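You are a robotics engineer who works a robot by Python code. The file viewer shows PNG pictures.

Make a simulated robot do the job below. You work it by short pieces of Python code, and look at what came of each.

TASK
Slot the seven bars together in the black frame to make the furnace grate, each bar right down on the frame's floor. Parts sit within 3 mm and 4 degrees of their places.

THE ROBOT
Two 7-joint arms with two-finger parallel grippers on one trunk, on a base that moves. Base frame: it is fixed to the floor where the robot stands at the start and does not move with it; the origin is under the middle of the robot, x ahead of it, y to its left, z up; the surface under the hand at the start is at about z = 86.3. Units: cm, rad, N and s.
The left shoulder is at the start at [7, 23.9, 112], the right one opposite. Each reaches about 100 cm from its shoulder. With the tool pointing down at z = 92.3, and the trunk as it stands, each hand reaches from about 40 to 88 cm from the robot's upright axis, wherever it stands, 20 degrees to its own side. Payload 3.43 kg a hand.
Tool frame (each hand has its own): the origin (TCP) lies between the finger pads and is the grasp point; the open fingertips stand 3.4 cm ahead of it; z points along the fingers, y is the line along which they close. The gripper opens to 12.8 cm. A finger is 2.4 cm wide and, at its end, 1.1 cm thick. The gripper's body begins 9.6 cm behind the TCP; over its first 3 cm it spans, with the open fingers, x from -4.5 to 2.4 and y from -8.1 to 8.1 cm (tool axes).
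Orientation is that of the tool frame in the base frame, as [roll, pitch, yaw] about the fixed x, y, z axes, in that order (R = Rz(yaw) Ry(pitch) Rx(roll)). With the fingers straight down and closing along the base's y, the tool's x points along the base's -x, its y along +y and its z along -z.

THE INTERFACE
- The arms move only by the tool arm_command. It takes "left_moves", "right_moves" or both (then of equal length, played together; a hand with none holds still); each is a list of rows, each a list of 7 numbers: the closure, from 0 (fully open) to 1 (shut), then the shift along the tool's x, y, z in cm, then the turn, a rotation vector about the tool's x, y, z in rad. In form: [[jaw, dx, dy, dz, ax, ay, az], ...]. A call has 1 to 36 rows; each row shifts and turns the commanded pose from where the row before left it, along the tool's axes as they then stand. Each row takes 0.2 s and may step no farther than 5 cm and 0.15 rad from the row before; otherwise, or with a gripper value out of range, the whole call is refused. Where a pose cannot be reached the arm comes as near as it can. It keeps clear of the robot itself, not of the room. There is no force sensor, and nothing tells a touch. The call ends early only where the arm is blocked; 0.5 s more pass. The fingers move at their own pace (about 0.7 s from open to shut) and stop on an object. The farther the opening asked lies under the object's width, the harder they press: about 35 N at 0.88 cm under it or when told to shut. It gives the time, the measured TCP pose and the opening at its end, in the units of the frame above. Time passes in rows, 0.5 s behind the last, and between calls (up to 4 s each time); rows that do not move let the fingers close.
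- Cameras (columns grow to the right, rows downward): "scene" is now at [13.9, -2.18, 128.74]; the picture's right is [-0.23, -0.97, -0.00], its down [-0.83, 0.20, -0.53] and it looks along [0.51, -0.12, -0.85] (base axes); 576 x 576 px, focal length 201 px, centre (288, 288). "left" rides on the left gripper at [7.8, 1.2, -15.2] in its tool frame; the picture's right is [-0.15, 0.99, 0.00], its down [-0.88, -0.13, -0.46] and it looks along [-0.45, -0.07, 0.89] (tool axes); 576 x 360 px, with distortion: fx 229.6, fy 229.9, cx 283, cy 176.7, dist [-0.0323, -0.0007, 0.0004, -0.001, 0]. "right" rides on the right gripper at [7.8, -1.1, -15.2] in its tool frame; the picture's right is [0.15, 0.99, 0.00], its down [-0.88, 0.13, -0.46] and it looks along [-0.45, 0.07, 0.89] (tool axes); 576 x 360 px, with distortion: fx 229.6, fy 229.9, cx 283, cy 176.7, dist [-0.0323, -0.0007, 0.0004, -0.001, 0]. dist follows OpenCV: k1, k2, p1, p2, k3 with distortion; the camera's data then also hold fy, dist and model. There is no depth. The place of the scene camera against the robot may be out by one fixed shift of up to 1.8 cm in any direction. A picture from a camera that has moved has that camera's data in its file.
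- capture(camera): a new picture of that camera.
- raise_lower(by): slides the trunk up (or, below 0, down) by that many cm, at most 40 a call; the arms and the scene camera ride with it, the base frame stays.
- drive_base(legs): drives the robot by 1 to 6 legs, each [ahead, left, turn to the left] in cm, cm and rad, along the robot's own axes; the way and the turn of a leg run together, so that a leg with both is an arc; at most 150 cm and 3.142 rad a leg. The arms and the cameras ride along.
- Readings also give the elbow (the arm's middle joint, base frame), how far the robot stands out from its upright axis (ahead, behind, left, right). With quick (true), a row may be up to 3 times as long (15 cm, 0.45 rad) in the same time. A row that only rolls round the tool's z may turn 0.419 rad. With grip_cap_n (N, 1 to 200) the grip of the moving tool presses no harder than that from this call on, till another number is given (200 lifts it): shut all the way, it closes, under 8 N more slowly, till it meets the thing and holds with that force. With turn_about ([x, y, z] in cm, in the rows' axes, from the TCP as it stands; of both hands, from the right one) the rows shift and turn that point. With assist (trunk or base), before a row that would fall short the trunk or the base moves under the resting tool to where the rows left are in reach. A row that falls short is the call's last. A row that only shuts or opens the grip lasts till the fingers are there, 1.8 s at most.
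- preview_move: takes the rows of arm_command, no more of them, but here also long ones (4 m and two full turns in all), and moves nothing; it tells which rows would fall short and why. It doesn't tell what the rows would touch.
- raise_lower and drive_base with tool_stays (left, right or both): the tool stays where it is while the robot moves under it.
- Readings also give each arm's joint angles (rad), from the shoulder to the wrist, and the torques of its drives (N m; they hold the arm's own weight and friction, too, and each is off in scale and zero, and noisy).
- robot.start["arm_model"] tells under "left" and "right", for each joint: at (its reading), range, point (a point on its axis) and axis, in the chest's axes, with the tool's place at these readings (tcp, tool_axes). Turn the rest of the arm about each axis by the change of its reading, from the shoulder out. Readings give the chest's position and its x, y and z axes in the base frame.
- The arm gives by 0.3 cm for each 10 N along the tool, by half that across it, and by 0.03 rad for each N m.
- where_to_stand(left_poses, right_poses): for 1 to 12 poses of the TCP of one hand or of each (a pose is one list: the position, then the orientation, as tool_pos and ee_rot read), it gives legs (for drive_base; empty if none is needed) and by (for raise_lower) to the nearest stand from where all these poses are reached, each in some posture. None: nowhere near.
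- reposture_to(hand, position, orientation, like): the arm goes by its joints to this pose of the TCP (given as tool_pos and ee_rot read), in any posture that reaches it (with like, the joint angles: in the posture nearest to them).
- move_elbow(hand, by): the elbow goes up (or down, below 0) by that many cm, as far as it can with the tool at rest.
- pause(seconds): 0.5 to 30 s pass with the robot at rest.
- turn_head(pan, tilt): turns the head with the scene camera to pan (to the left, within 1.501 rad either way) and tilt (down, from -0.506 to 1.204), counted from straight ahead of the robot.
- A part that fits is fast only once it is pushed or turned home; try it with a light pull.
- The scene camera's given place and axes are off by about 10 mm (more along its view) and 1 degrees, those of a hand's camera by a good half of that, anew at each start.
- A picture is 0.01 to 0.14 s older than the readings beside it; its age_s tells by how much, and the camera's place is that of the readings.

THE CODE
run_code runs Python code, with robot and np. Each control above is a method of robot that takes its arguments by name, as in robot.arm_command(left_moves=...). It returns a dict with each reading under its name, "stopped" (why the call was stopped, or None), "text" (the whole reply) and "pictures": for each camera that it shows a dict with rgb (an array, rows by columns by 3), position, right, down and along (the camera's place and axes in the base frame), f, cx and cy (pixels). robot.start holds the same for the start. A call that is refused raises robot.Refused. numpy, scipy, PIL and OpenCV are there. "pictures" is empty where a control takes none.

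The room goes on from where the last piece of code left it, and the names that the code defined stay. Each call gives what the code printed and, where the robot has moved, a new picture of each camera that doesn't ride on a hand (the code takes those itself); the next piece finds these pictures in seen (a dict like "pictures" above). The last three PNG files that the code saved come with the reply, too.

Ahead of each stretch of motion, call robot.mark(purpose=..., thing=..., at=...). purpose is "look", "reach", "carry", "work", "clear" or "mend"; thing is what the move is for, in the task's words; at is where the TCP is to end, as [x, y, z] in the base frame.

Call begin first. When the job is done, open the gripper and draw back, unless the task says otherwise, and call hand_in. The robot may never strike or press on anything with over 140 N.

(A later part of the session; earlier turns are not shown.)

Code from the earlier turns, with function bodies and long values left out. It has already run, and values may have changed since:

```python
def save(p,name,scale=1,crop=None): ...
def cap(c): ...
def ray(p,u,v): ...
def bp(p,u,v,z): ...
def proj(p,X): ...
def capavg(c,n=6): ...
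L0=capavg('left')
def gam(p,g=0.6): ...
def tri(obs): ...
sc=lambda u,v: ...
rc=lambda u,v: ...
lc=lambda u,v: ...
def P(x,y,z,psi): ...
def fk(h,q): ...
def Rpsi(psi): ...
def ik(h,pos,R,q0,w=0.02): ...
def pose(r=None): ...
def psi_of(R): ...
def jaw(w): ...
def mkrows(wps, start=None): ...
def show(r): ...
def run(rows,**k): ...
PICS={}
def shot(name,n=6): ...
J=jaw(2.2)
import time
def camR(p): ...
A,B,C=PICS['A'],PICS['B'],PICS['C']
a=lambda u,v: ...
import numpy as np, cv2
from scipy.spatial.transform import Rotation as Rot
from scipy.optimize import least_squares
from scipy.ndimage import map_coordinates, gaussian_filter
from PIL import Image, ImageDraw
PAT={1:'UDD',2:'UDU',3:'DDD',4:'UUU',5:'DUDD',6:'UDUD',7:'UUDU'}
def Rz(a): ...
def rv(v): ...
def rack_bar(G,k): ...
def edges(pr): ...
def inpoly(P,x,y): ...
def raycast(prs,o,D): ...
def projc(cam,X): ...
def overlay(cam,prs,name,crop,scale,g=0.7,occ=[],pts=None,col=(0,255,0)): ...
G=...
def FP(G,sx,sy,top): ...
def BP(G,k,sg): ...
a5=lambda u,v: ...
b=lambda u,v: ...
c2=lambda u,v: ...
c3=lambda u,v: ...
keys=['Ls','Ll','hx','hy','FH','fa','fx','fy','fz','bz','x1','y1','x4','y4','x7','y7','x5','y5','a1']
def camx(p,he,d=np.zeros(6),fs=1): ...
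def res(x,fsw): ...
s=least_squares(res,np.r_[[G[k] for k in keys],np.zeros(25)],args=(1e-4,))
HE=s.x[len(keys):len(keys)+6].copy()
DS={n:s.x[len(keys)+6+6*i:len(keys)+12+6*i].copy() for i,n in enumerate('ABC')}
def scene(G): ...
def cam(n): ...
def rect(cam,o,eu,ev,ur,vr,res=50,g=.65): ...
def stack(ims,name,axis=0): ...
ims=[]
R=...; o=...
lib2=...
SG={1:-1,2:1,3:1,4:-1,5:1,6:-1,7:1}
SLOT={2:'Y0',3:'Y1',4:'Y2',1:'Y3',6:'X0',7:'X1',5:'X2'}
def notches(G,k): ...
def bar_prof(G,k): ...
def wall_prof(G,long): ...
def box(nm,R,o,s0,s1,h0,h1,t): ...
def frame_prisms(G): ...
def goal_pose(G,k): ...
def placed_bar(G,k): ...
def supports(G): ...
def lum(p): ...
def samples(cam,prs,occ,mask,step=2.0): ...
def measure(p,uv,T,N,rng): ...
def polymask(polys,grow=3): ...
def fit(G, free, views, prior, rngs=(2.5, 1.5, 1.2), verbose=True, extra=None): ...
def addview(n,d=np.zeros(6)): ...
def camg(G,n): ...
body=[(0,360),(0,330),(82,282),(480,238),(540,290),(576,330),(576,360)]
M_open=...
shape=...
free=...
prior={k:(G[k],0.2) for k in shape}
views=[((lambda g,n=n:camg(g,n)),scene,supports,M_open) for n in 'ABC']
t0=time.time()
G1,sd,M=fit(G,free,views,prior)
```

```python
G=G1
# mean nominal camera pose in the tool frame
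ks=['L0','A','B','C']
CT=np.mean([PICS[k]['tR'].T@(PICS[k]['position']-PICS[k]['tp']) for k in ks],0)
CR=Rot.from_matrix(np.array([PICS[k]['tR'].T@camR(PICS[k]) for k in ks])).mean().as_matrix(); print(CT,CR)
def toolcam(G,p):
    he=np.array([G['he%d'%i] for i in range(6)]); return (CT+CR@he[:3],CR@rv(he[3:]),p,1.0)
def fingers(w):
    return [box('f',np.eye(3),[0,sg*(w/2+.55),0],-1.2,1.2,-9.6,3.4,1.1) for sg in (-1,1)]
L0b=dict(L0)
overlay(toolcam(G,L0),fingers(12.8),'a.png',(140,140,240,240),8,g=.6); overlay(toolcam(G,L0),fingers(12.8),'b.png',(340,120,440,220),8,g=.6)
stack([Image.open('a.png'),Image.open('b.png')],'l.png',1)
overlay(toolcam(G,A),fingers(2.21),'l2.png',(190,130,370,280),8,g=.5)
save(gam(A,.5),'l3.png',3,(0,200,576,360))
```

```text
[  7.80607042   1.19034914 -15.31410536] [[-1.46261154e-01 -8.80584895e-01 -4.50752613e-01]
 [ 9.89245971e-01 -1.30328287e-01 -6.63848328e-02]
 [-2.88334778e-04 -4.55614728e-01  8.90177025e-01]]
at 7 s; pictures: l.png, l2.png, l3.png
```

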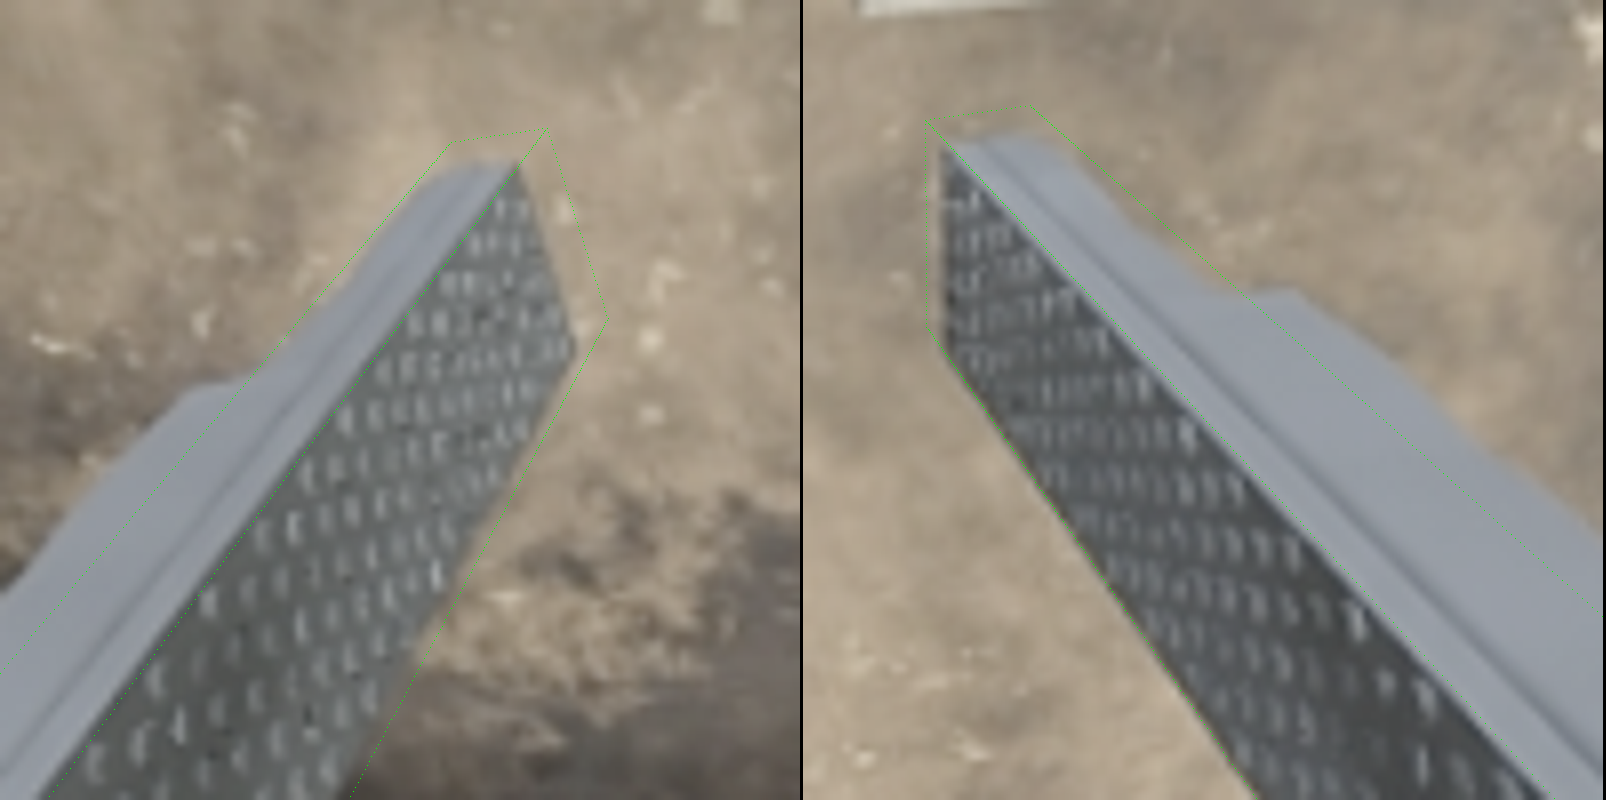

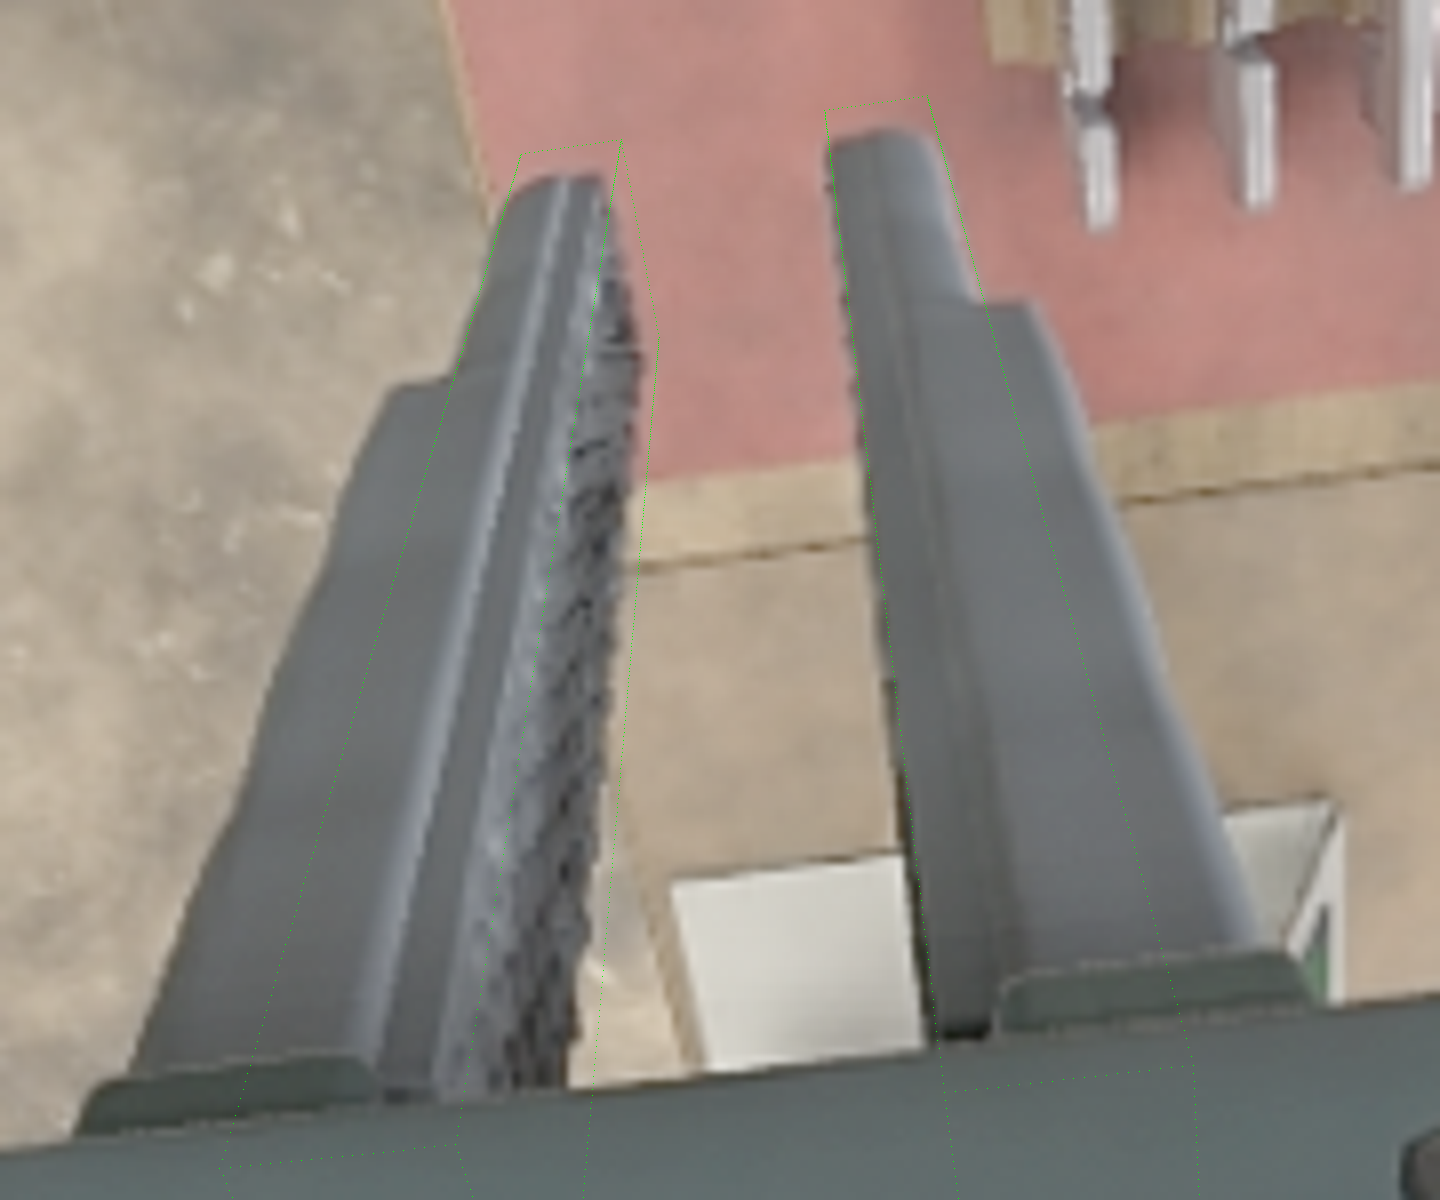

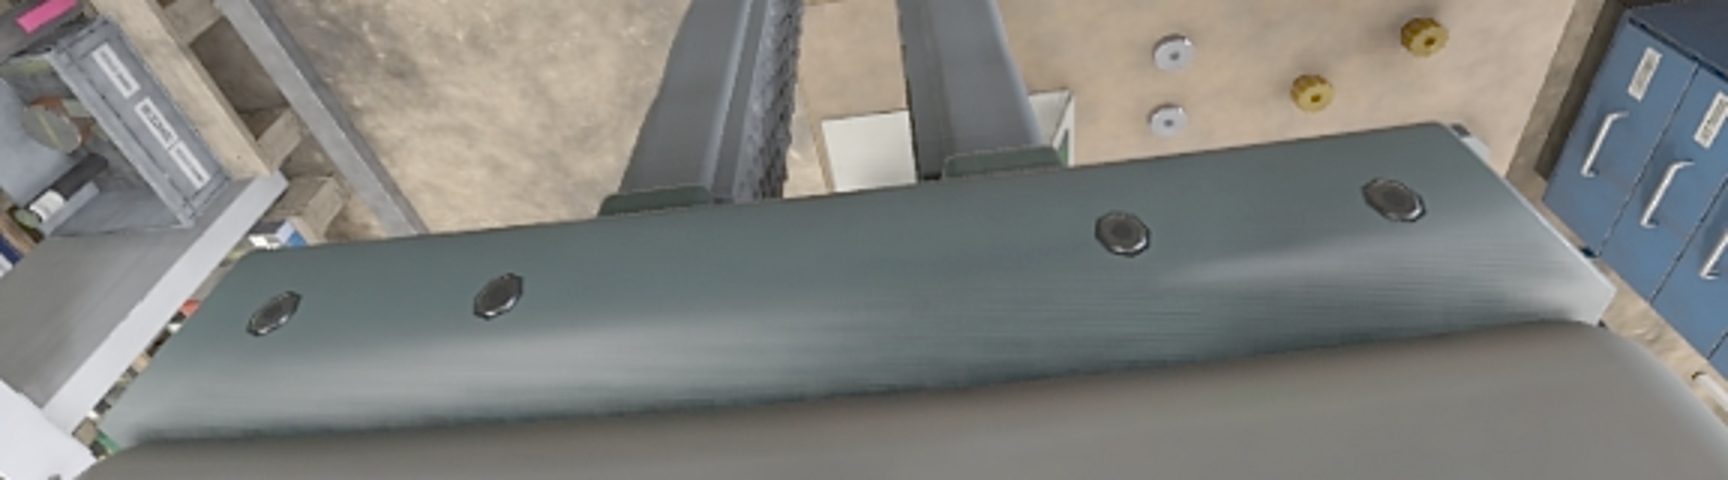

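```python
px=lambda o,u,v:np.array([o[0]+u/8-.5,o[1]+v/8-.5])
FPTS=[((1,-6.4),px((140,140),520,162)),((-1,-6.4),px((140,140),578,350)),((1,6.4),px((340,120),137,143)),((-1,6.4),px((340,120),142,352)),((1,-1.105),px((190,130),601,177)),((-1,-1.105),px((190,130),643,362)),((1,1.105),px((190,130),828,147))]
FLN=[((1,-6.4),px((140,140),48,797)),((-1,-6.4),px((140,140),338,797)),((1,6.4),px((340,120),740,797)),((-1,6.4),px((340,120),455,797)),((-1,-1.105),px((190,130),568,1075)),((1,1.105),px((190,130),925,1035))]
def fres(g):
    c=toolcam(g,A); r=[]; dy=g['fdy']
    for (sx,y),q in FPTS: r+=list(projc(c,[sx*g['fw'],y+np.sign(y)*dy,g['ftip']])[0]-q)
    for (sx,y),q in FLN:
        U=projc(c,np.array([[sx*g['fw'],y+np.sign(y)*dy,z] for z in np.linspace(-9,3,60)])); i=min(np.argmin(np.linalg.norm(U-q,axis=1)),58); t=U[i+1]-U[i]; t/=np.linalg.norm(t); r.append((q-U[i])@[-t[1],t[0]])
    return np.array(r)/0.5
G.update(fw=1.2,ftip=3.4,fdy=0.0)
kk=['he%d'%i for i in range(6)]+['fw','ftip','fdy']
def f(x):
    g=dict(G); g.update(zip(kk,x)); return np.r_[fres(g),x[:3]/.4,(x[3:6]-[G['he3'],G['he4'],G['he5']])/[.002,.003,.005],(x[6]-1.2)/.05,(x[7]-3.4)/.06,x[8]/.05]
s=least_squares(f,[G[k] for k in kk]); print(dict(zip(kk,s.x.round(4)))); print((s.fun[:20]*.5).round(2)); print('shift in tool',CR@s.x[:3],np.sqrt(np.diag(np.linalg.inv(s.jac.T@s.jac))).round(3))
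```

```text
{'he0': np.float64(0.1287), 'he1': np.float64(-0.3382), 'he2': np.float64(0.6007), 'he3': np.float64(-0.0049), 'he4': np.float64(-0.0024), 'he5': np.float64(0.0069), 'fw': np.float64(1.1469), 'ftip': np.float64(3.3845), 'fdy': np.float64(0.0584)}
[-0.28  0.41  0.29  0.11  0.17  0.4  -0.23 -0.36  0.45 -0.5   0.09  0.52
 -0.35 -0.79  0.3   0.38  0.5   0.15 -0.34 -0.49]
shift in tool [0.00824587 0.13148833 0.68874498] [0.031 0.045 0.088 0.002 0.002 0.002 0.014 0.059 0.016]
at 7 s; pictures: none, as the robot has not moved
```

```python
dh=s.x[:3]-np.array([G['he%d'%i] for i in range(3)]); dW=camR(C)@dh
G.update(zip(['he0','he1','he2'],map(float,s.x[:3]))); G.update(fw=float(s.x[6]),ftip=float(s.x[7]),fdy=float(s.x[8]))
for k in ['fx']+['x%d'%i for i in range(1,8)]: G[k]+=dW[0]
for k in ['fy']+['y%d'%i for i in range(1,8)]: G[k]+=dW[1]
G['fz']+=dW[2]; G['bz']+=dW[2]
prior.update(fw=(1.2,.05),ftip=(3.4,.06),fdy=(0,.05))
G,sd,M=fit(G,free+['fw','ftip','fdy'],views,prior,rngs=(1.3,),extra=fres)
print({k:(round(G[k],4),round(float(sd[k]),3)) for k in sd if k not in shape})
print({k:round(G[k],3) for k in shape})
for n in 'ABC':
    c=camg(G,n); tc=toolcam(G,A); Rt=c[1]@tc[1].T; pt=c[0]-Rt@tc[0]; print(n,pt.round(3),round(psi_of(Rt),2),Rt[:,2].round(4),'read',PICS[n]['tp'],round(psi_of(PICS[n]['tR']),2),PICS[n]['tR'][:,2].round(4))
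```

```text
rng 1.3 [(1054, 0.2), (797, 0.17), (1586, 0.16)]
{'fa': (-0.0601, 0.003), 'fx': (20.795, 0.122), 'fy': (-9.0136, 0.099), 'fz': (88.9901, 0.165), 'bz': (89.9546, 0.154), 'x1': (32.7432, 0.081), 'y1': (-9.7423, 0.083), 'a1': (-0.059, 0.003), 'x2': (36.1444, 0.072), 'y2': (-9.9369, 0.079), 'a2': (-0.0599, 0.003), 'x3': (39.531, 0.065), 'y3': (-10.1379, 0.078), 'a3': (-0.0583, 0.003), 'x4': (42.9325, 0.061), 'y4': (-10.3548, 0.075), 'a4': (-0.0594, 0.003), 'x5': (46.3372, 0.059), 'y5': (-10.554, 0.079), 'a5': (-0.0594, 0.003), 'x6': (49.7413, 0.06), 'y6': (-10.7529, 0.075), 'a6': (-0.0597, 0.003), 'x7': (53.1359, 0.065), 'y7': (-10.9555, 0.078), 'a7': (-0.0599, 0.003), 'he0': (0.1391, 0.032), 'he1': (-0.3337, 0.045), 'he2': (0.5942, 0.088), 'he3': (-0.0047, 0.002), 'he4': (-0.0029, 0.002), 'he5': (0.0075, 0.002), 'A_0': (0.0009, 0.064), 'A_1': (-0.035, 0.063), 'A_2': (-0.0108, 0.062), 'A_3': (0.001, 0.001), 'A_4': (0.0006, 0.001), 'A_5': (0.0006, 0.001), 'B_0': (-0.0293, 0.058), 'B_1': (0.0895, 0.061), 'B_2': (0.0353, 0.056), 'B_3': (-0.0012, 0.002), 'B_4': (0.001, 0.001), 'B_5': (-0.0007, 0.001), 'C_0': (0.0284, 0.056), 'C_1': (-0.0546, 0.059), 'C_2': (-0.0244, 0.061), 'C_3': (-0.0006, 0.001), 'C_4': (-0.0007, 0.001), 'C_5': (0.0002, 0.001), 'fw': (1.1471, 0.014), 'ftip': (3.3848, 0.059), 'fdy': (0.0599, 0.016)}
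{'Ls': 13.58, 'Ll': 18.565, 'Bl': 16.865, 'H': 3.109, 'ear': 1.773, 'nw': 0.719, 'nc': 0.05, 'nd': 1.606, 'ce': 0.502, 'cev': 0.471, 't': 0.639, 'hx': 6.768, 'hy': 9.263, 'wt': 0.746, 'sw': 0.708, 'sc': 0.168, 'sd': 0.801, 'FH': 2.754, 'FD': 2.185, 'Y0': 6.184, 'Y1': 2.609, 'Y2': -1.587, 'Y3': -5.393, 'X0': 3.204, 'X1': -0.426, 'X2': -3.826}
A [ 59.931 -11.047 112.069] -93.13 [-2.4e-03 -8.0e-04 -1.0e+00] read [ 59.97 -10.98 112.03] -93.28 [-1.6e-03  1.0e-04 -1.0e+00]
B [ 42.408 -10.978 112.191] -93.18 [ 0.0019  0.0017 -1.    ] read [ 42.38 -10.96 112.22] -93.16 [ 1.6e-03 -1.0e-04 -1.0e+00]
C [42.901 -9.393 96.645] -93.18 [-2.e-03  8.e-04 -1.e+00] read [42.97 -9.41 96.66] -93.11 [-6.e-04  0.e+00 -1.e+00]
at 7 s; pictures: none, as the robot has not moved
```

```python
GS={1:-1.39,2:1.39,3:1.39,4:-1.39,5:0.51,6:-0.51,7:0.51}
DEPTH=2.0
G['ra']=float(np.mean([G['a%d'%k] for k in range(1,8)]))
def est_tool(G,n):
    c=camg(G,n); tc=toolcam(G,A); Rt=c[1]@tc[1].T; return c[0]-Rt@tc[0],Rt
def grasp_pose(k,flip=False):
    a=G['ra']; o=np.array([G['x%d'%k],G['y%d'%k],G['bz']])+Rz(a)@[0,GS[k],3.39-DEPTH]
    return o,Rpsi(270+np.degrees(a)+(180 if flip else 0))
CMD=[est_tool(G,'C')[0].copy(),Rpsi(266.85)]
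LOG=[]
def go(wps,**k):
    rows=mkrows(wps,start=(CMD[0],CMD[1]))
    pv=robot.preview_move(left_moves=rows)['text']
    if 'every row is in reach' not in pv: raise Exception(pv)
    r=run(rows,**k); CMD[0]=np.array(wps[-1][0],float); CMD[1]=wps[-1][1]
    p,R=pose(); e=p-CMD[0]; er=Rot.from_matrix(R@CMD[1].T).as_rotvec()
    print(len(rows),'rows; read-cmd',e.round(2),er.round(4),'torq',r['left_joint torques']); LOG.append((CMD[0].copy(),CMD[1].copy(),p,R,r))
    return r
def vprior(n,sp=.08,sr=.002): return {'%s_%d'%(n,i):(0,sp if i<3 else sr) for i in range(6)}
def vkeys(n): return ['%s_%d'%(n,i) for i in range(6)]
INRACK=[1,2,3,4,5,6,7]; PLACED=[]
def world(g,rk=None,pl=None): return frame_prisms(g)+[rack_bar(g,k) for k in (INRACK if rk is None else rk)]+[placed_bar(g,k) for k in (PLACED if pl is None else pl)]
gp,gR=grasp_pose(4); print(gp)
robot.mark(purpose='reach',thing='first bar (short, three notches up)',at=gp.round(1).tolist())
go([(gp+[0,0,3.2],gR,J,2),(gp+[0,0,.6],gR,J,1.5),(gp,gR,J,1)])
p=shot('g4'); addview('g4')
G,sd,M=fit(G,vkeys('g4'),[(lambda g:camg(g,'g4'),world,supports,M_open)],vprior('g4'))
pt,Rt=est_tool(G,'g4'); print('vision-cmd',(pt-gp).round(3),Rot.from_matrix(Rt@gR.T).as_rotvec().round(4),[round(G[k],4) for k in vkeys('g4')])
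overlay(camg(G,'g4'),world(G),'l.png',(90,0,576,260),3.3,occ=supports(G))
```

```text
[ 42.85003661 -11.74231397  91.34463714]
t 8.0 pos [ 42.72 -11.79  91.53] psi -93.11 toolz [-6.e-04  0.e+00 -1.e+00] open 2.21 q [ 1.83 -0.03 -1.87  1.37 -1.24  1.33 -0.3 ] stopped None
5 rows; read-cmd [-0.13 -0.05  0.19] [0.     0.0006 0.0052] torq [16.82, 3.18, 5.76, -2.53, 0.22, 0.01, 0.11]
rng 2.5 [(1702, 0.2)]
rng 1.5 [(1702, 0.2)]
rng 1.2 [(1697, 0.2)]
vision-cmd [-0.035  0.066  0.145] [0.0012 0.0026 0.0044] [-0.0307, 0.071, 0.05, -0.0021, 0.0012, -0.0008]
at 8 s; pictures: scene, l.png
```

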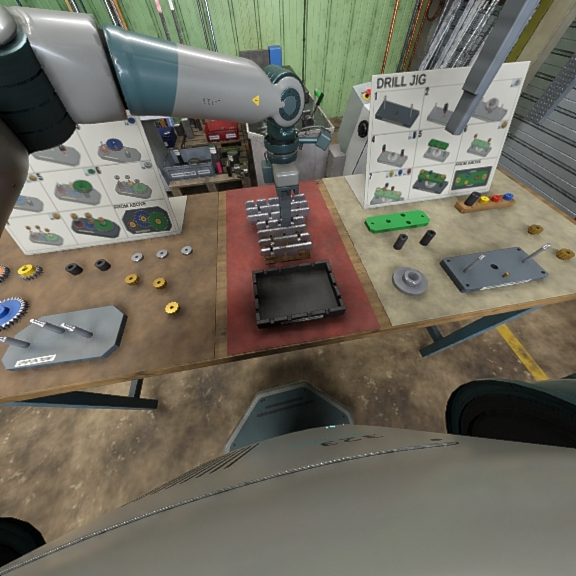

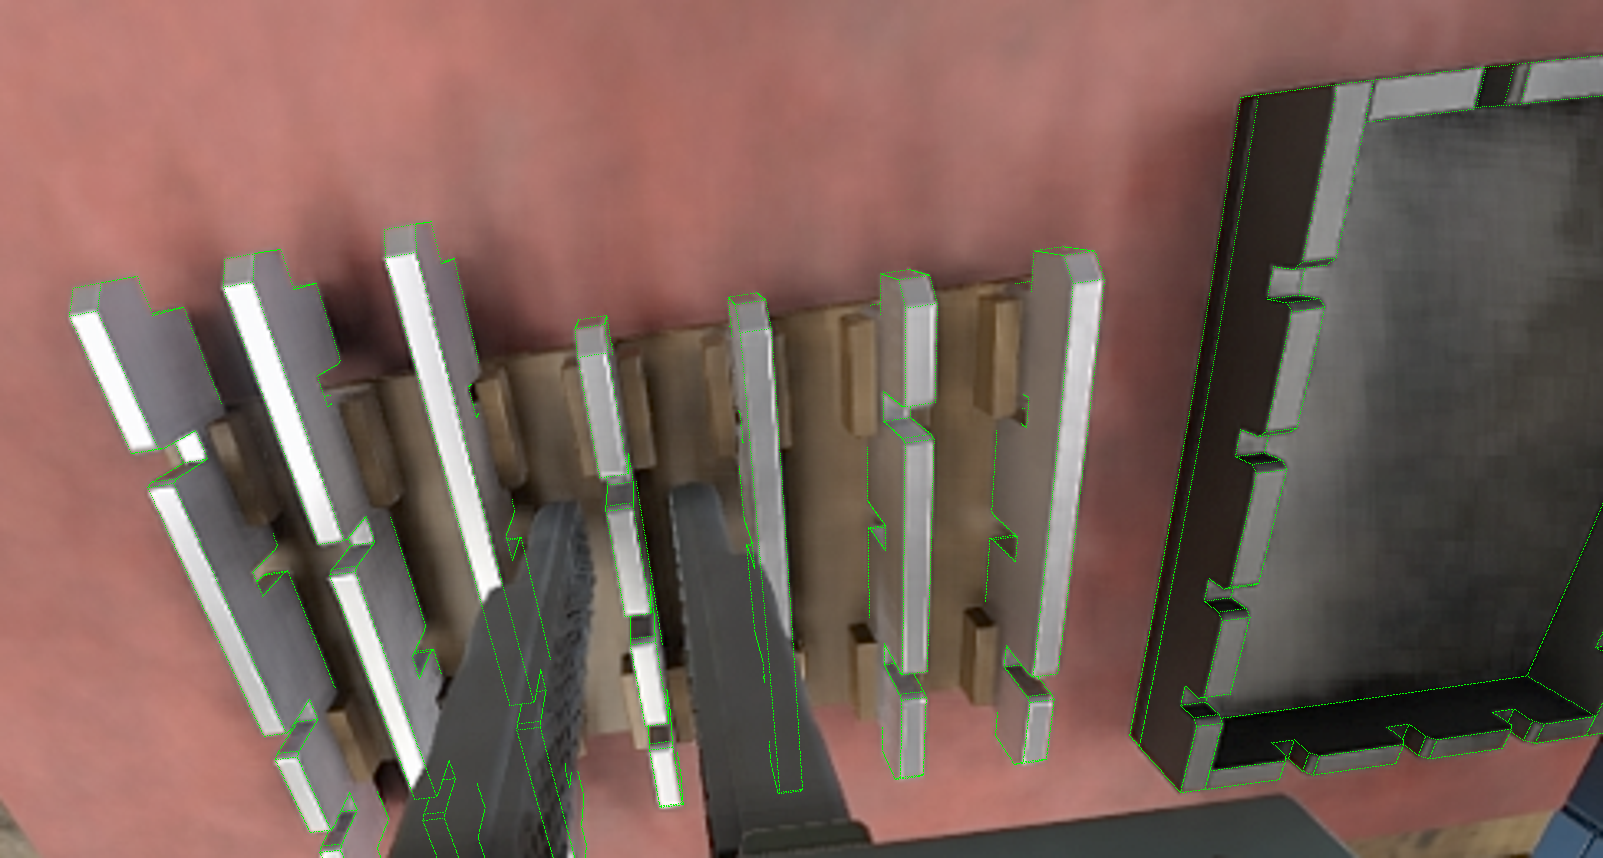

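```python
robot.mark(purpose='reach',thing='first bar (short, three notches up)',at=gp.round(1).tolist())
r=run([[1,0,0,0,0,0,0]])
p=shot('c4'); addview('c4')
overlay(camg(G,'g4'),[],'l.png',(0,0,10,10),1)
save(gam(p,.7),'l.png',6,(190,60,390,270))
```

```text
t 8.8 pos [ 42.73 -11.84  91.51] psi -93.11 toolz [-0.0025  0.0011 -1.    ] open 0.58 q [ 1.83 -0.03 -1.87  1.37 -1.24  1.33 -0.3 ] stopped None
at 9 s; pictures: scene, l.png
```

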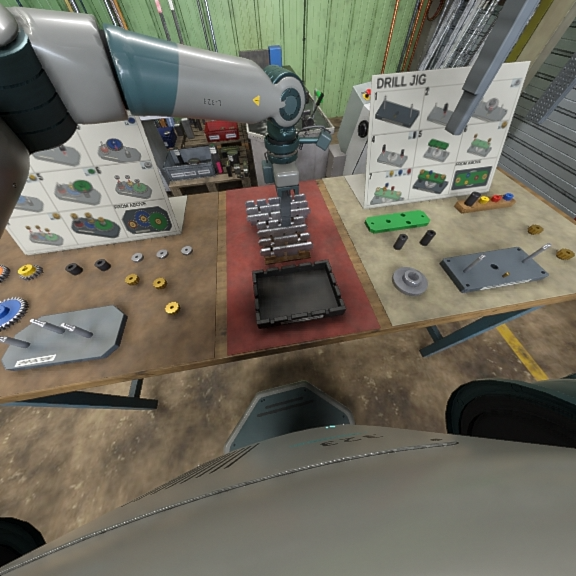

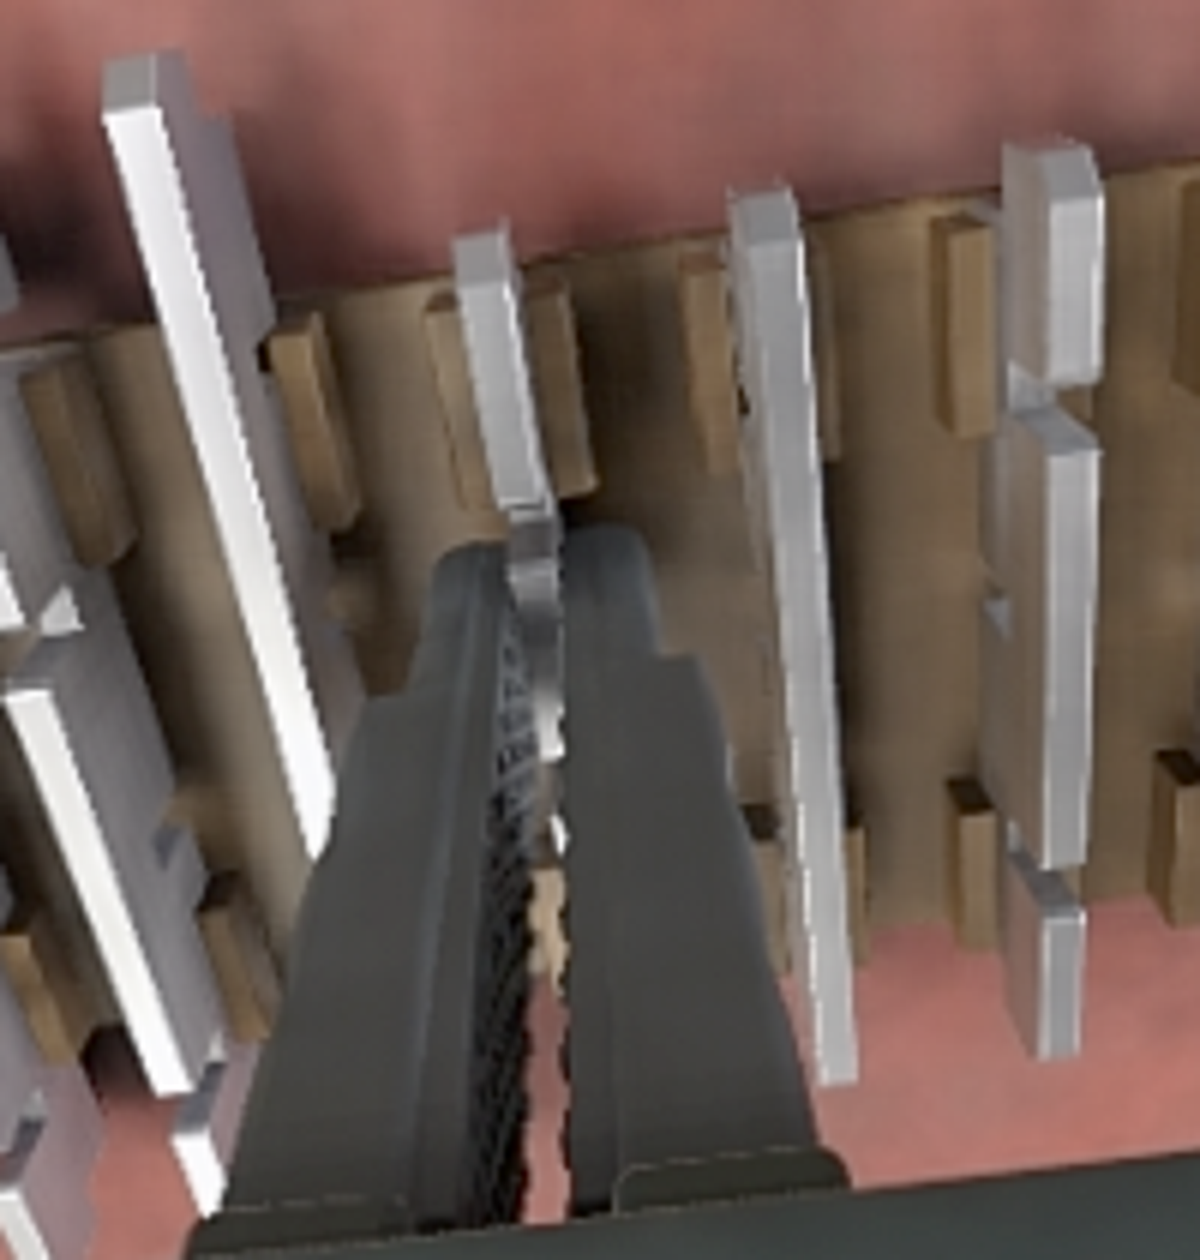

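```python
M_shut=polymask([body,np.array([(190,1260),(360,700),(405,690),(440,548),(620,525),(650,545),(665,655),(700,655),(850,1180),(850,1260)])/6+[190,60]],grow=2)
HK=['h_x','h_y','h_z','h_rx','h_ry','h_rz']; HELD={'k':None,'flip':False}
def hand_T(g,flip=None):
    flip=HELD['flip'] if flip is None else flip
    return np.array([g['h_x'],g['h_y'],g['h_z']]), rv([g['h_rx'],g['h_ry'],g['h_rz']])@(np.diag([1.,-1,-1]) if flip else np.diag([-1.,1,-1]))
def held(g,n,k=None):
    k=k or HELD['k']; pt,Rt=est_tool(g,n); o,R=hand_T(g); return ('held',bar_prof(g,k),g['t'],Rt@R,pt+Rt@o)
def after_grip(k,n,flip=False):
    global G
    HELD.update(k=k,flip=flip)
    if k in INRACK: INRACK.remove(k)
    G,sd,M=fit(G,vkeys(n),[(lambda g:camg(g,n),world,lambda g:supports(g)+[rack_bar(g,k)],M_shut)],vprior(n),rngs=(2.5,1.3))
    pt,Rt=est_tool(G,n); _,_,_,R,o=rack_bar(G,k)
    o=Rt.T@(o-pt); w=Rot.from_matrix(Rt.T@R@(np.diag([1.,-1,-1]) if flip else np.diag([-1.,1,-1]))).as_rotvec()
    print('rack pose in tool',o.round(3),w.round(4))
    G.update(zip(HK,map(float,np.r_[o,w])))
    pr={'h_x':(o[0],.05),'h_y':(0,.06),'h_z':(o[2],.02),'h_rx':(0,.003),'h_ry':(w[1],.002),'h_rz':(0,.006)}
    G,sd,M=fit(G,HK,[(lambda g:camg(g,n),lambda g:[held(g,n)],lambda g:world(g)+supports(g),M_shut)],pr,rngs=(2,1.3))
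    HELD['pr']={q:G[q] for q in HK}
    print('held',{q:(round(G[q],4),round(float(sd[q]),4)) for q in HK})
    overlay(camg(G,n),world(G)+[held(G,n)],'l.png',(200,30,380,190),7,occ=supports(G),pts=M[0][2])
after_grip(4,'c4')
def place_pose(k,up=0):
    R,o=goal_pose(G,k); ho,hR=hand_T(G); Rt=R@hR.T; return o-Rt@ho+[0,0,up],Rt
pp,pR=place_pose(4); print(pp,psi_of(pR),pR[:,2])
```

```text
rng 2.5 [(1892, 0.22)]
rng 1.3 [(1717, 0.2)]
rack pose in tool [-1.373 -0.038  1.518] [0.0024 0.0011 0.0049]
rng 2 [(35, 0.18)]
rng 1.3 [(32, 0.17)]
held {'h_x': (-1.3356, 0.0178), 'h_y': (0.0342, 0.0269), 'h_z': (1.5194, 0.0198), 'h_rx': (-0.0001, 0.003), 'h_ry': (0.0009, 0.002), 'h_rz': (0.0022, 0.0049)}
[ 22.0363787  -10.64082104  91.43205468] -3.3183449367302917 [-8.85139127e-04  1.62129949e-04 -9.99999595e-01]
at 9 s; pictures: l.png
```

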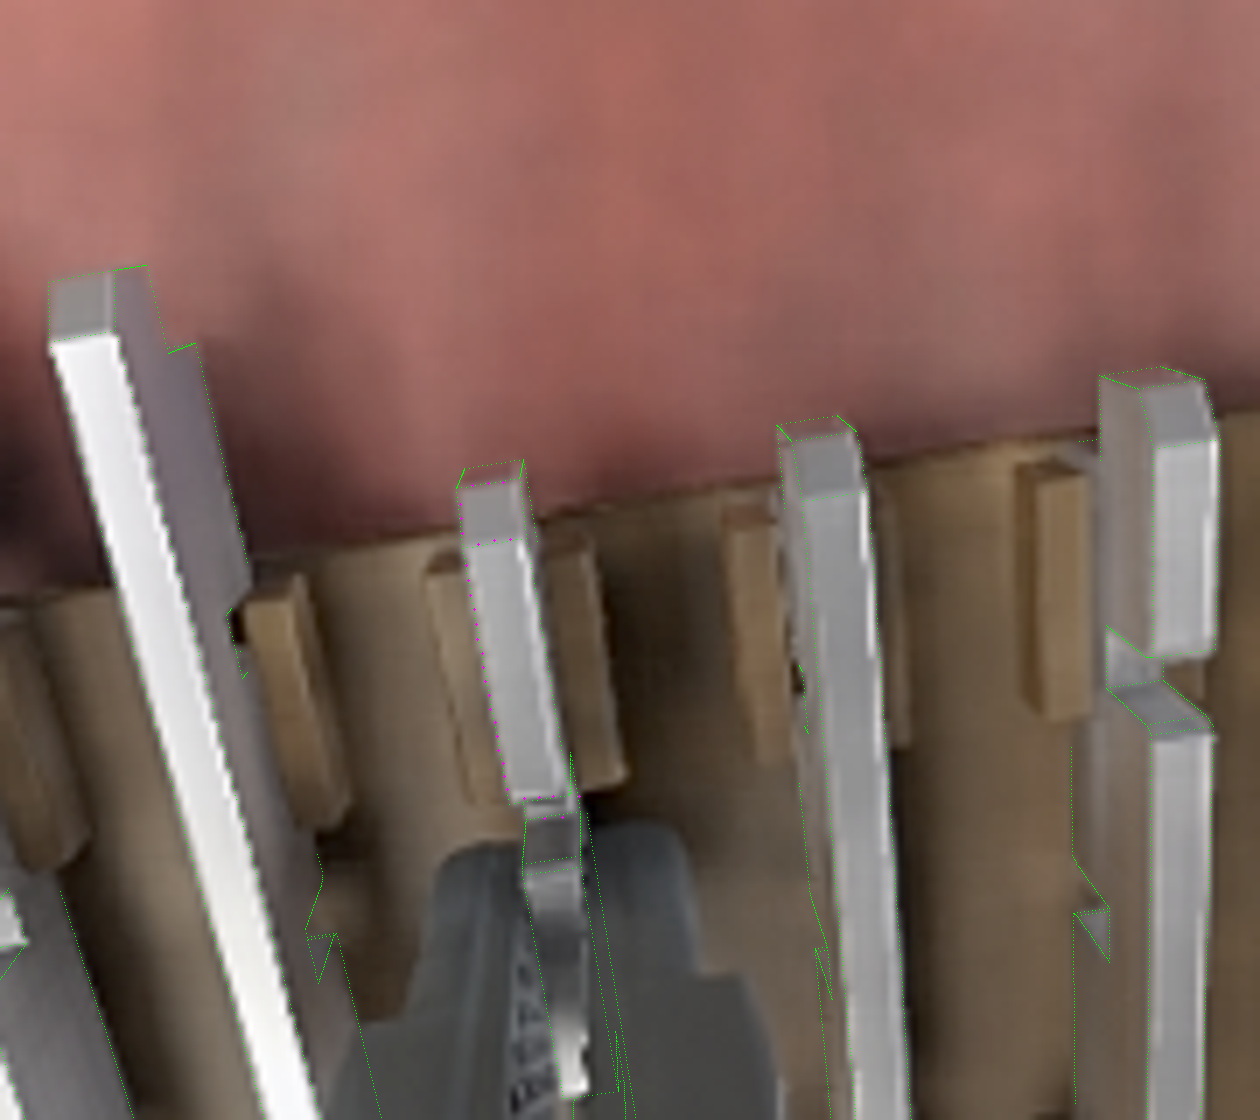

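```python
def slerp(R0,R1,t,turn=None):
    if turn is None: return R0@rv(t*Rot.from_matrix(R0.T@R1).as_rotvec())
    Ra=Rz(turn)@R0; return Rz(t*turn)@R0@rv(t*Rot.from_matrix(Ra.T@R1).as_rotvec())
def arc(p0,R0,p1,R1,j,turn=None,bulge=1.0,n=None):
    # eased, slightly arched way, one waypoint for each row
    ang=abs(turn) if turn is not None else np.linalg.norm(Rot.from_matrix(R0.T@R1).as_rotvec())
    n=n or int(np.ceil(max(ang/0.138+1,np.linalg.norm(p1-p0)/3.3+1.5)))
    w=np.ones(n); w[0]=w[-1]=0.5; ta=np.cumsum(w)/w.sum()
    t=np.arange(1,n+1)/n; tp=0.5*t+0.5*(1-np.cos(np.pi*t))/2
    return [(p0+(p1-p0)*a+[0,0,bulge*np.sin(np.pi*b)],slerp(R0,R1,c,turn),j,4.9) for a,b,c in zip(tp,t,ta)]
def carry(k,hover,turn=None):
    p0,R0=CMD[0].copy(),CMD[1].copy(); pp,pR=place_pose(k)
    robot.mark(purpose='carry',thing='bar %d'%k,at=(pp+[0,0,hover]).round(1).tolist())
    w=[(p0+[0,0,.8],R0,1,1),(p0+[0,0,2.6],R0,1,2),(p0+[0,0,4.8],R0,1,2.5)]+arc(p0+[0,0,4.8],R0,pp+[0,0,hover+1.5],pR,1,turn)+[(pp+[0,0,hover+.5],pR,1,1.2),(pp+[0,0,hover],pR,1,1)]
    return go(w)
def look(n,show_crop=(100,0,500,260),sc=4,sp=.15,sr=.004,fitheld=True):
    global G
    k=HELD['k']; p=shot(n); addview(n)
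    G,sd,M=fit(G,vkeys(n),[(lambda g:camg(g,n),world,lambda g:supports(g)+[held(g,n)],M_shut)],vprior(n,sp,sr),rngs=(4,2.5,1.5,1.2))
    print('cam d',[round(G[q],4) for q in vkeys(n)],'sd',[round(float(sd[q]),4) for q in vkeys(n)])
    pts=M[0][2]
    if fitheld:
        h=HELD['pr']; pr={'h_x':(h['h_x'],.05),'h_y':(h['h_y'],.03),'h_z':(h['h_z'],.02),'h_rx':(h['h_rx'],.002),'h_ry':(h['h_ry'],.003),'h_rz':(h['h_rz'],.004)}
        G,sd,M=fit(G,HK,[(lambda g:camg(g,n),lambda g:[held(g,n)],world,M_shut)],pr,rngs=(2,1.3))
        print('held',{q:round(G[q],4) for q in HK}); pts=np.r_[pts,M[0][2]]
    overlay(camg(G,n),world(G)+[held(G,n)],'l.png',show_crop,sc,g=.6,occ=supports(G),pts=pts)
    return err(n)
def err(n):
    k=HELD['k']; _,_,_,R,o=held(G,n); Rg,og=goal_pose(G,k)
    e=Rg.T@(o-og); w=Rg.T@Rot.from_matrix(R@Rg.T).as_rotvec()
    pt,Rt=est_tool(G,n)
    print('bar-goal (along, across, up)',e.round(3),'rot (roll,pitch,yaw)',w.round(4),'| vision-cmd',(pt-CMD[0]).round(3),Rot.from_matrix(Rt@CMD[1].T).as_rotvec().round(4))
    return e,w
carry(4,3.0)
look('h4')
```

```text
t 13.1 pos [ 22.04 -10.62  94.67] psi -3.09 toolz [-0.0049  0.0019 -1.    ] open 0.58 q [ 2.24 -0.08 -2.    2.   -1.04  0.92  1.7 ] stopped None
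18 rows; read-cmd [0.   0.02 0.24] [0.0017 0.004  0.0039] torq [12.24, 9.18, 3.97, -3.97, 0.31, 0.09, 0.0]
rng 4 [(779, 0.3)]
rng 2.5 [(783, 0.28)]
rng 1.5 [(776, 0.26)]
rng 1.2 [(768, 0.26)]
cam d [-0.2997, -0.1434, 0.0641, -0.0049, -0.0015, 0.0005] sd [0.0397, 0.0356, 0.0101, 0.0015, 0.0015, 0.0009]
rng 2 [(60, 0.26)]
rng 1.3 [(60, 0.24)]
held {'h_x': -1.3296, 'h_y': 0.0151, 'h_z': 1.5212, 'h_rx': -0.0001, 'h_ry': 0.0007, 'h_rz': 0.0012}
bar-goal (along, across, up) [ 0.06  -0.135  3.16 ] rot (roll,pitch,yaw) [-0.0045 -0.0064  0.0041] | vision-cmd [-0.049  0.117  0.153] [0.0048 0.0059 0.003 ]
at 13 s; pictures: scene, l.png
```

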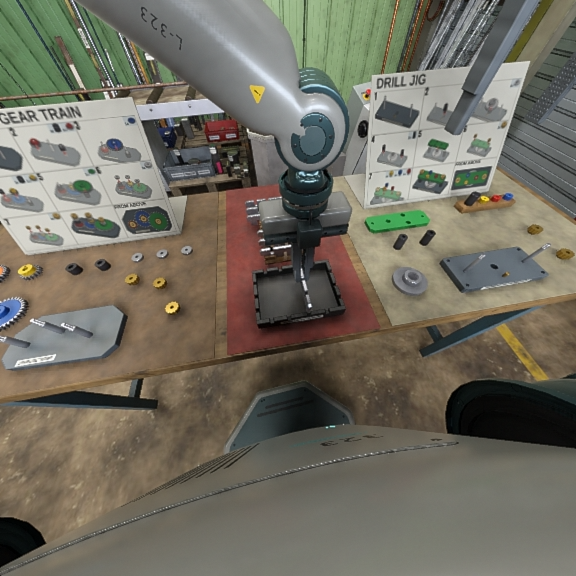

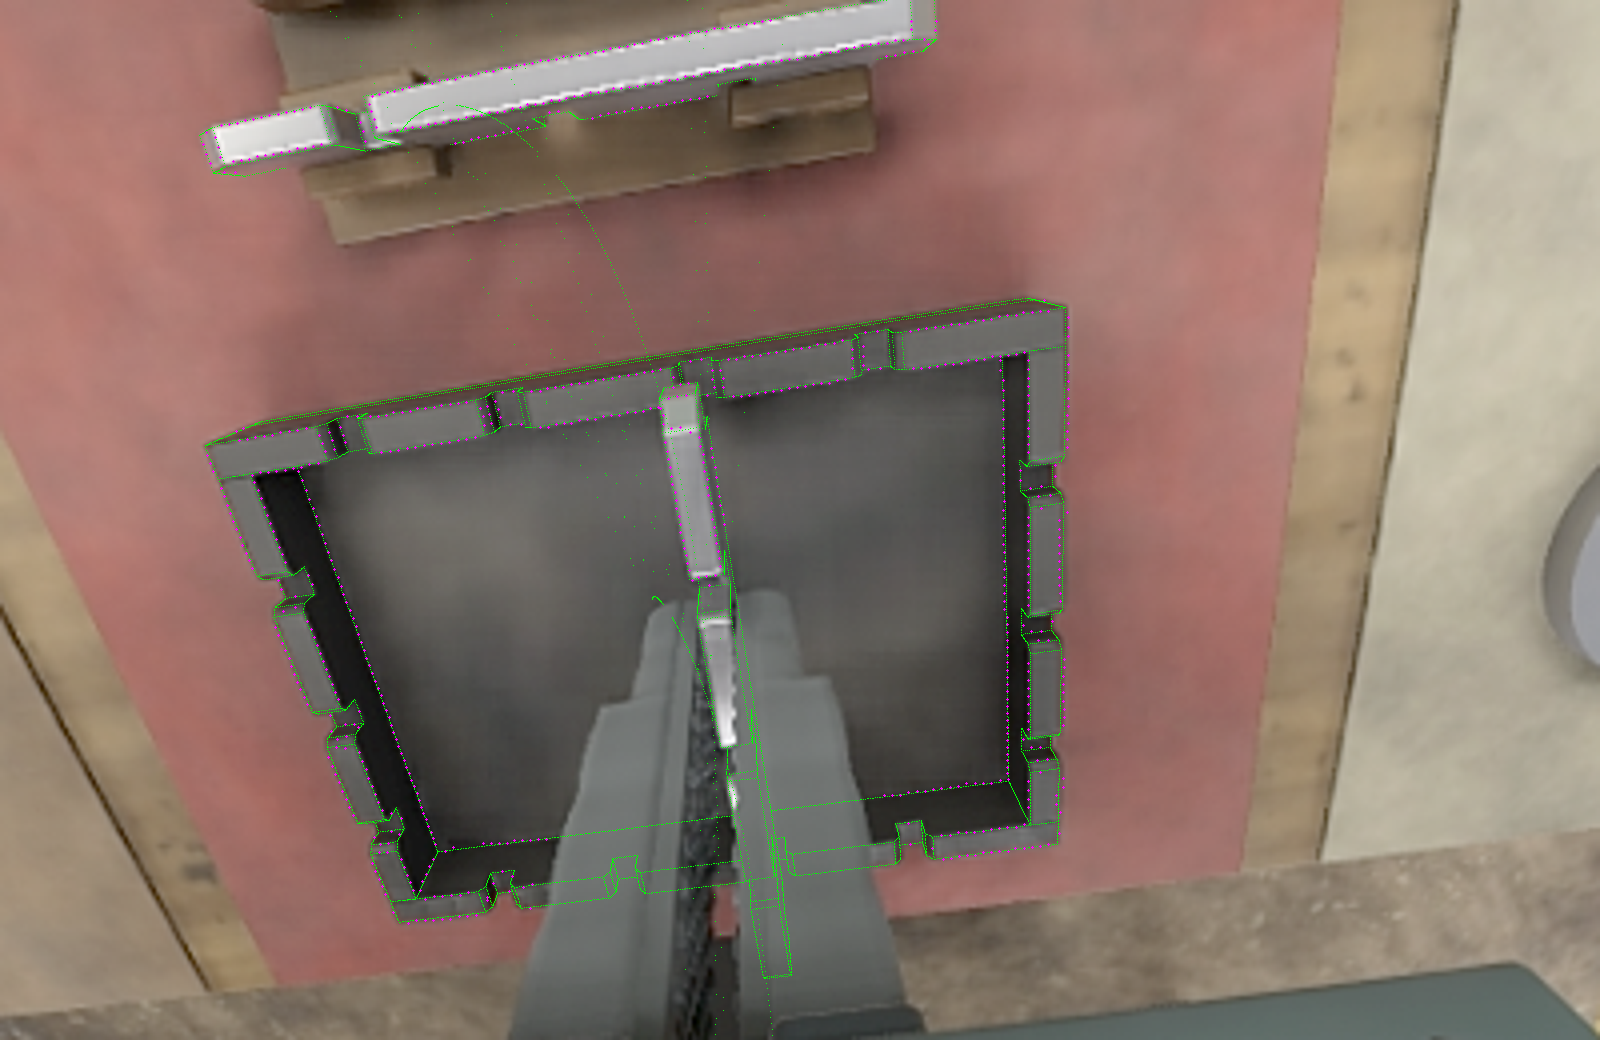

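```python
VIEWS={}
def reg(n,mask,rk=None,pl=None,k=None):
    VIEWS[n]=dict(mask=mask,rk=list(INRACK if rk is None else rk),pl=list(PLACED if pl is None else pl),k=k)
for n in ('A','B','C','g4'): reg(n,M_open,list(range(1,8)),[])
reg('h4',M_shut,k=4)
def mkview(n):
    v=VIEWS[n]
    return (lambda g:camg(g,n),lambda g:world(g,v['rk'],v['pl']),(lambda g:supports(g)+([held(g,n,v['k'])] if v['k'] else [])),v['mask'])
def joint(ns,more=[],rngs=(1.5,1.2)):
    global G
    fr=shape+['fa','fx','fy','fz','bz']+[c+str(k) for k in range(1,8) for c in 'xya']+['he%d'%i for i in range(6)]+['fw','ftip','fdy']+sum([vkeys(n) for n in ns],[])+more
    pr={k:(G[k],0.2) for k in shape+more}; pr.update({k:prior[k] for k in ['fw','ftip','fdy']+['he%d'%i for i in range(6)]})
    for k in range(1,8):
        for c in 'xya': pr[c+str(k)]=(G[c+str(k)],1)
    for n in ns: pr.update(vprior(n,.12,.003))
    def extra(g):
        r=[fres(g)]
        for n in ns:
            pt,Rt=est_tool(g,n); r+=[(pt-PICS[n]['tp'])/.07,Rot.from_matrix(Rt@PICS[n]['tR'].T).as_rotvec()/.002]
        return np.concatenate(r)
    G,sd,M=fit(G,fr,[mkview(n) for n in ns],pr,rngs=rngs,extra=extra)
    print({k:round(G[k],3) for k in shape}); print({k:round(G[k],4) for k in fr if k not in shape and '_' not in k})
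    for n in ns:
        pt,Rt=est_tool(G,n); print(n,'vision-read',(pt-PICS[n]['tp']).round(3),Rot.from_matrix(Rt@PICS[n]['tR'].T).as_rotvec().round(4),[round(G[q],3) for q in vkeys(n)])
    G['ra']=float(np.mean([G['a%d'%k] for k in range(1,8)]))
t0=time.time(); joint(['A','B','C','g4','h4']); print(time.time()-t0)
```

```text
rng 1.5 [(1050, 0.19), (836, 0.18), (1597, 0.14), (1702, 0.16), (776, 0.19)]
rng 1.2 [(1030, 0.19), (822, 0.18), (1582, 0.15), (1695, 0.16), (776, 0.19)]
{'Ls': 13.616, 'Ll': 18.561, 'Bl': 16.909, 'H': 3.156, 'ear': 1.78, 'nw': 0.698, 'nc': 0.083, 'nd': 1.635, 'ce': 0.499, 'cev': 0.481, 't': 0.623, 'hx': 6.783, 'hy': 9.284, 'wt': 0.752, 'sw': 0.728, 'sc': 0.157, 'sd': 0.8, 'FH': 2.753, 'FD': 2.203, 'Y0': 6.202, 'Y1': 2.593, 'Y2': -1.602, 'Y3': -5.395, 'X0': 3.18, 'X1': -0.409, 'X2': -3.806}
{'fa': -0.0568, 'fx': 20.7436, 'fy': -9.1224, 'fz': 88.9687, 'bz': 89.9858, 'x1': 32.7485, 'y1': -9.8071, 'a1': -0.0557, 'x2': 36.1466, 'y2': -9.9929, 'a2': -0.0556, 'x3': 39.5293, 'y3': -10.1818, 'a3': -0.0547, 'x4': 42.9315, 'y4': -10.38, 'a4': -0.0555, 'x5': 46.3309, 'y5': -10.5835, 'a5': -0.0559, 'x6': 49.7317, 'y6': -10.7724, 'a6': -0.0562, 'x7': 53.1193, 'y7': -10.968, 'a7': -0.0561, 'he0': 0.0907, 'he1': -0.3327, 'he2': 0.6102, 'he3': -0.0045, 'he4': -0.0003, 'he5': 0.0052, 'fw': 1.1454, 'ftip': 3.3847, 'fdy': 0.0526}
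A vision-read [-0.049 -0.063  0.013] [-0.0007  0.0004  0.0025] [0.016, -0.048, 0.014, 0.001, 0.0, 0.0]
B vision-read [ 0.055 -0.037 -0.006] [ 0.0003 -0.     -0.    ] [-0.06, 0.113, 0.009, 0.0, 0.001, -0.001]
C vision-read [-0.076 -0.034  0.006] [ 0.0004  0.0008 -0.001 ] [0.032, -0.087, -0.066, -0.0, -0.001, -0.0]
g4 vision-read [ 0.092  0.064 -0.016] [ 0.0004  0.001  -0.0003] [-0.025, 0.047, 0.005, -0.002, 0.0, -0.002]
h4 vision-read [-0.069 -0.001 -0.006] [ 0.0012 -0.0008 -0.0005] [-0.226, -0.06, -0.009, -0.002, -0.0, 0.001]
34.87809181213379
at 13 s; pictures: none, as the robot has not moved
```

```python
def refit_held(n):
    global G
    h=HELD['pr']; pr={'h_x':(h['h_x'],.05),'h_y':(h['h_y'],.03),'h_z':(h['h_z'],.02),'h_rx':(h['h_rx'],.002),'h_ry':(h['h_ry'],.003),'h_rz':(h['h_rz'],.004)}
    G,sd,M=fit(G,HK,[(lambda g:camg(g,n),lambda g:[held(g,n)],world,M_shut)],pr,rngs=(2,1.3)); print({q:round(G[q],4) for q in HK})
after_grip(4,'c4'); refit_held('h4'); err('h4')
ims=[]
for k,n in ((7,'g4'),(6,'g4'),(7,'C'),(1,'g4')):
    _,_,_,R,o=rack_bar(G,k); sg=-1 if k==1 else 1
    ims.append(rect(camg(G,n),o+sg*R[:,1]*0.31,R[:,0],-R[:,2],(-10,-4),(-0.5,3.8),110,.5))
stack(ims[:2],'a.png',1); stack(ims[2:],'b.png',1); stack([Image.open('a.png'),Image.open('b.png')],'l2.png')
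save(gam(PICS['h4'],.5),'l3.png',10,(250,65,380,150))
SH=capavg('scene'); save(gam(SH,.6),'s.png',10,(245,240,355,335))
```

```text
rng 2.5 [(1753, 0.17)]
rng 1.3 [(1718, 0.17)]
rack pose in tool [-1.4   -0.036  1.51 ] [0.0015 0.0005 0.0014]
rng 2 [(32, 0.17)]
rng 1.3 [(31, 0.15)]
held {'h_x': (-1.3539, 0.0186), 'h_y': (0.0178, 0.0276), 'h_z': (1.5128, 0.0199), 'h_rx': (-0.0, 0.003), 'h_ry': (0.0004, 0.002), 'h_rz': (0.0013, 0.005)}
rng 2 [(59, 0.19)]
rng 1.3 [(59, 0.2)]
{'h_x': -1.3382, 'h_y': 0.0026, 'h_z': 1.5157, 'h_rx': -0.0001, 'h_ry': 0.0, 'h_rz': 0.0004}
bar-goal (along, across, up) [ 0.034 -0.174  3.232] rot (roll,pitch,yaw) [-0.0027 -0.0042  0.0019] | vision-cmd [-0.065  0.02   0.232] [0.0029 0.0032 0.0034]
at 13 s; pictures: l2.png, l3.png, s.png
```

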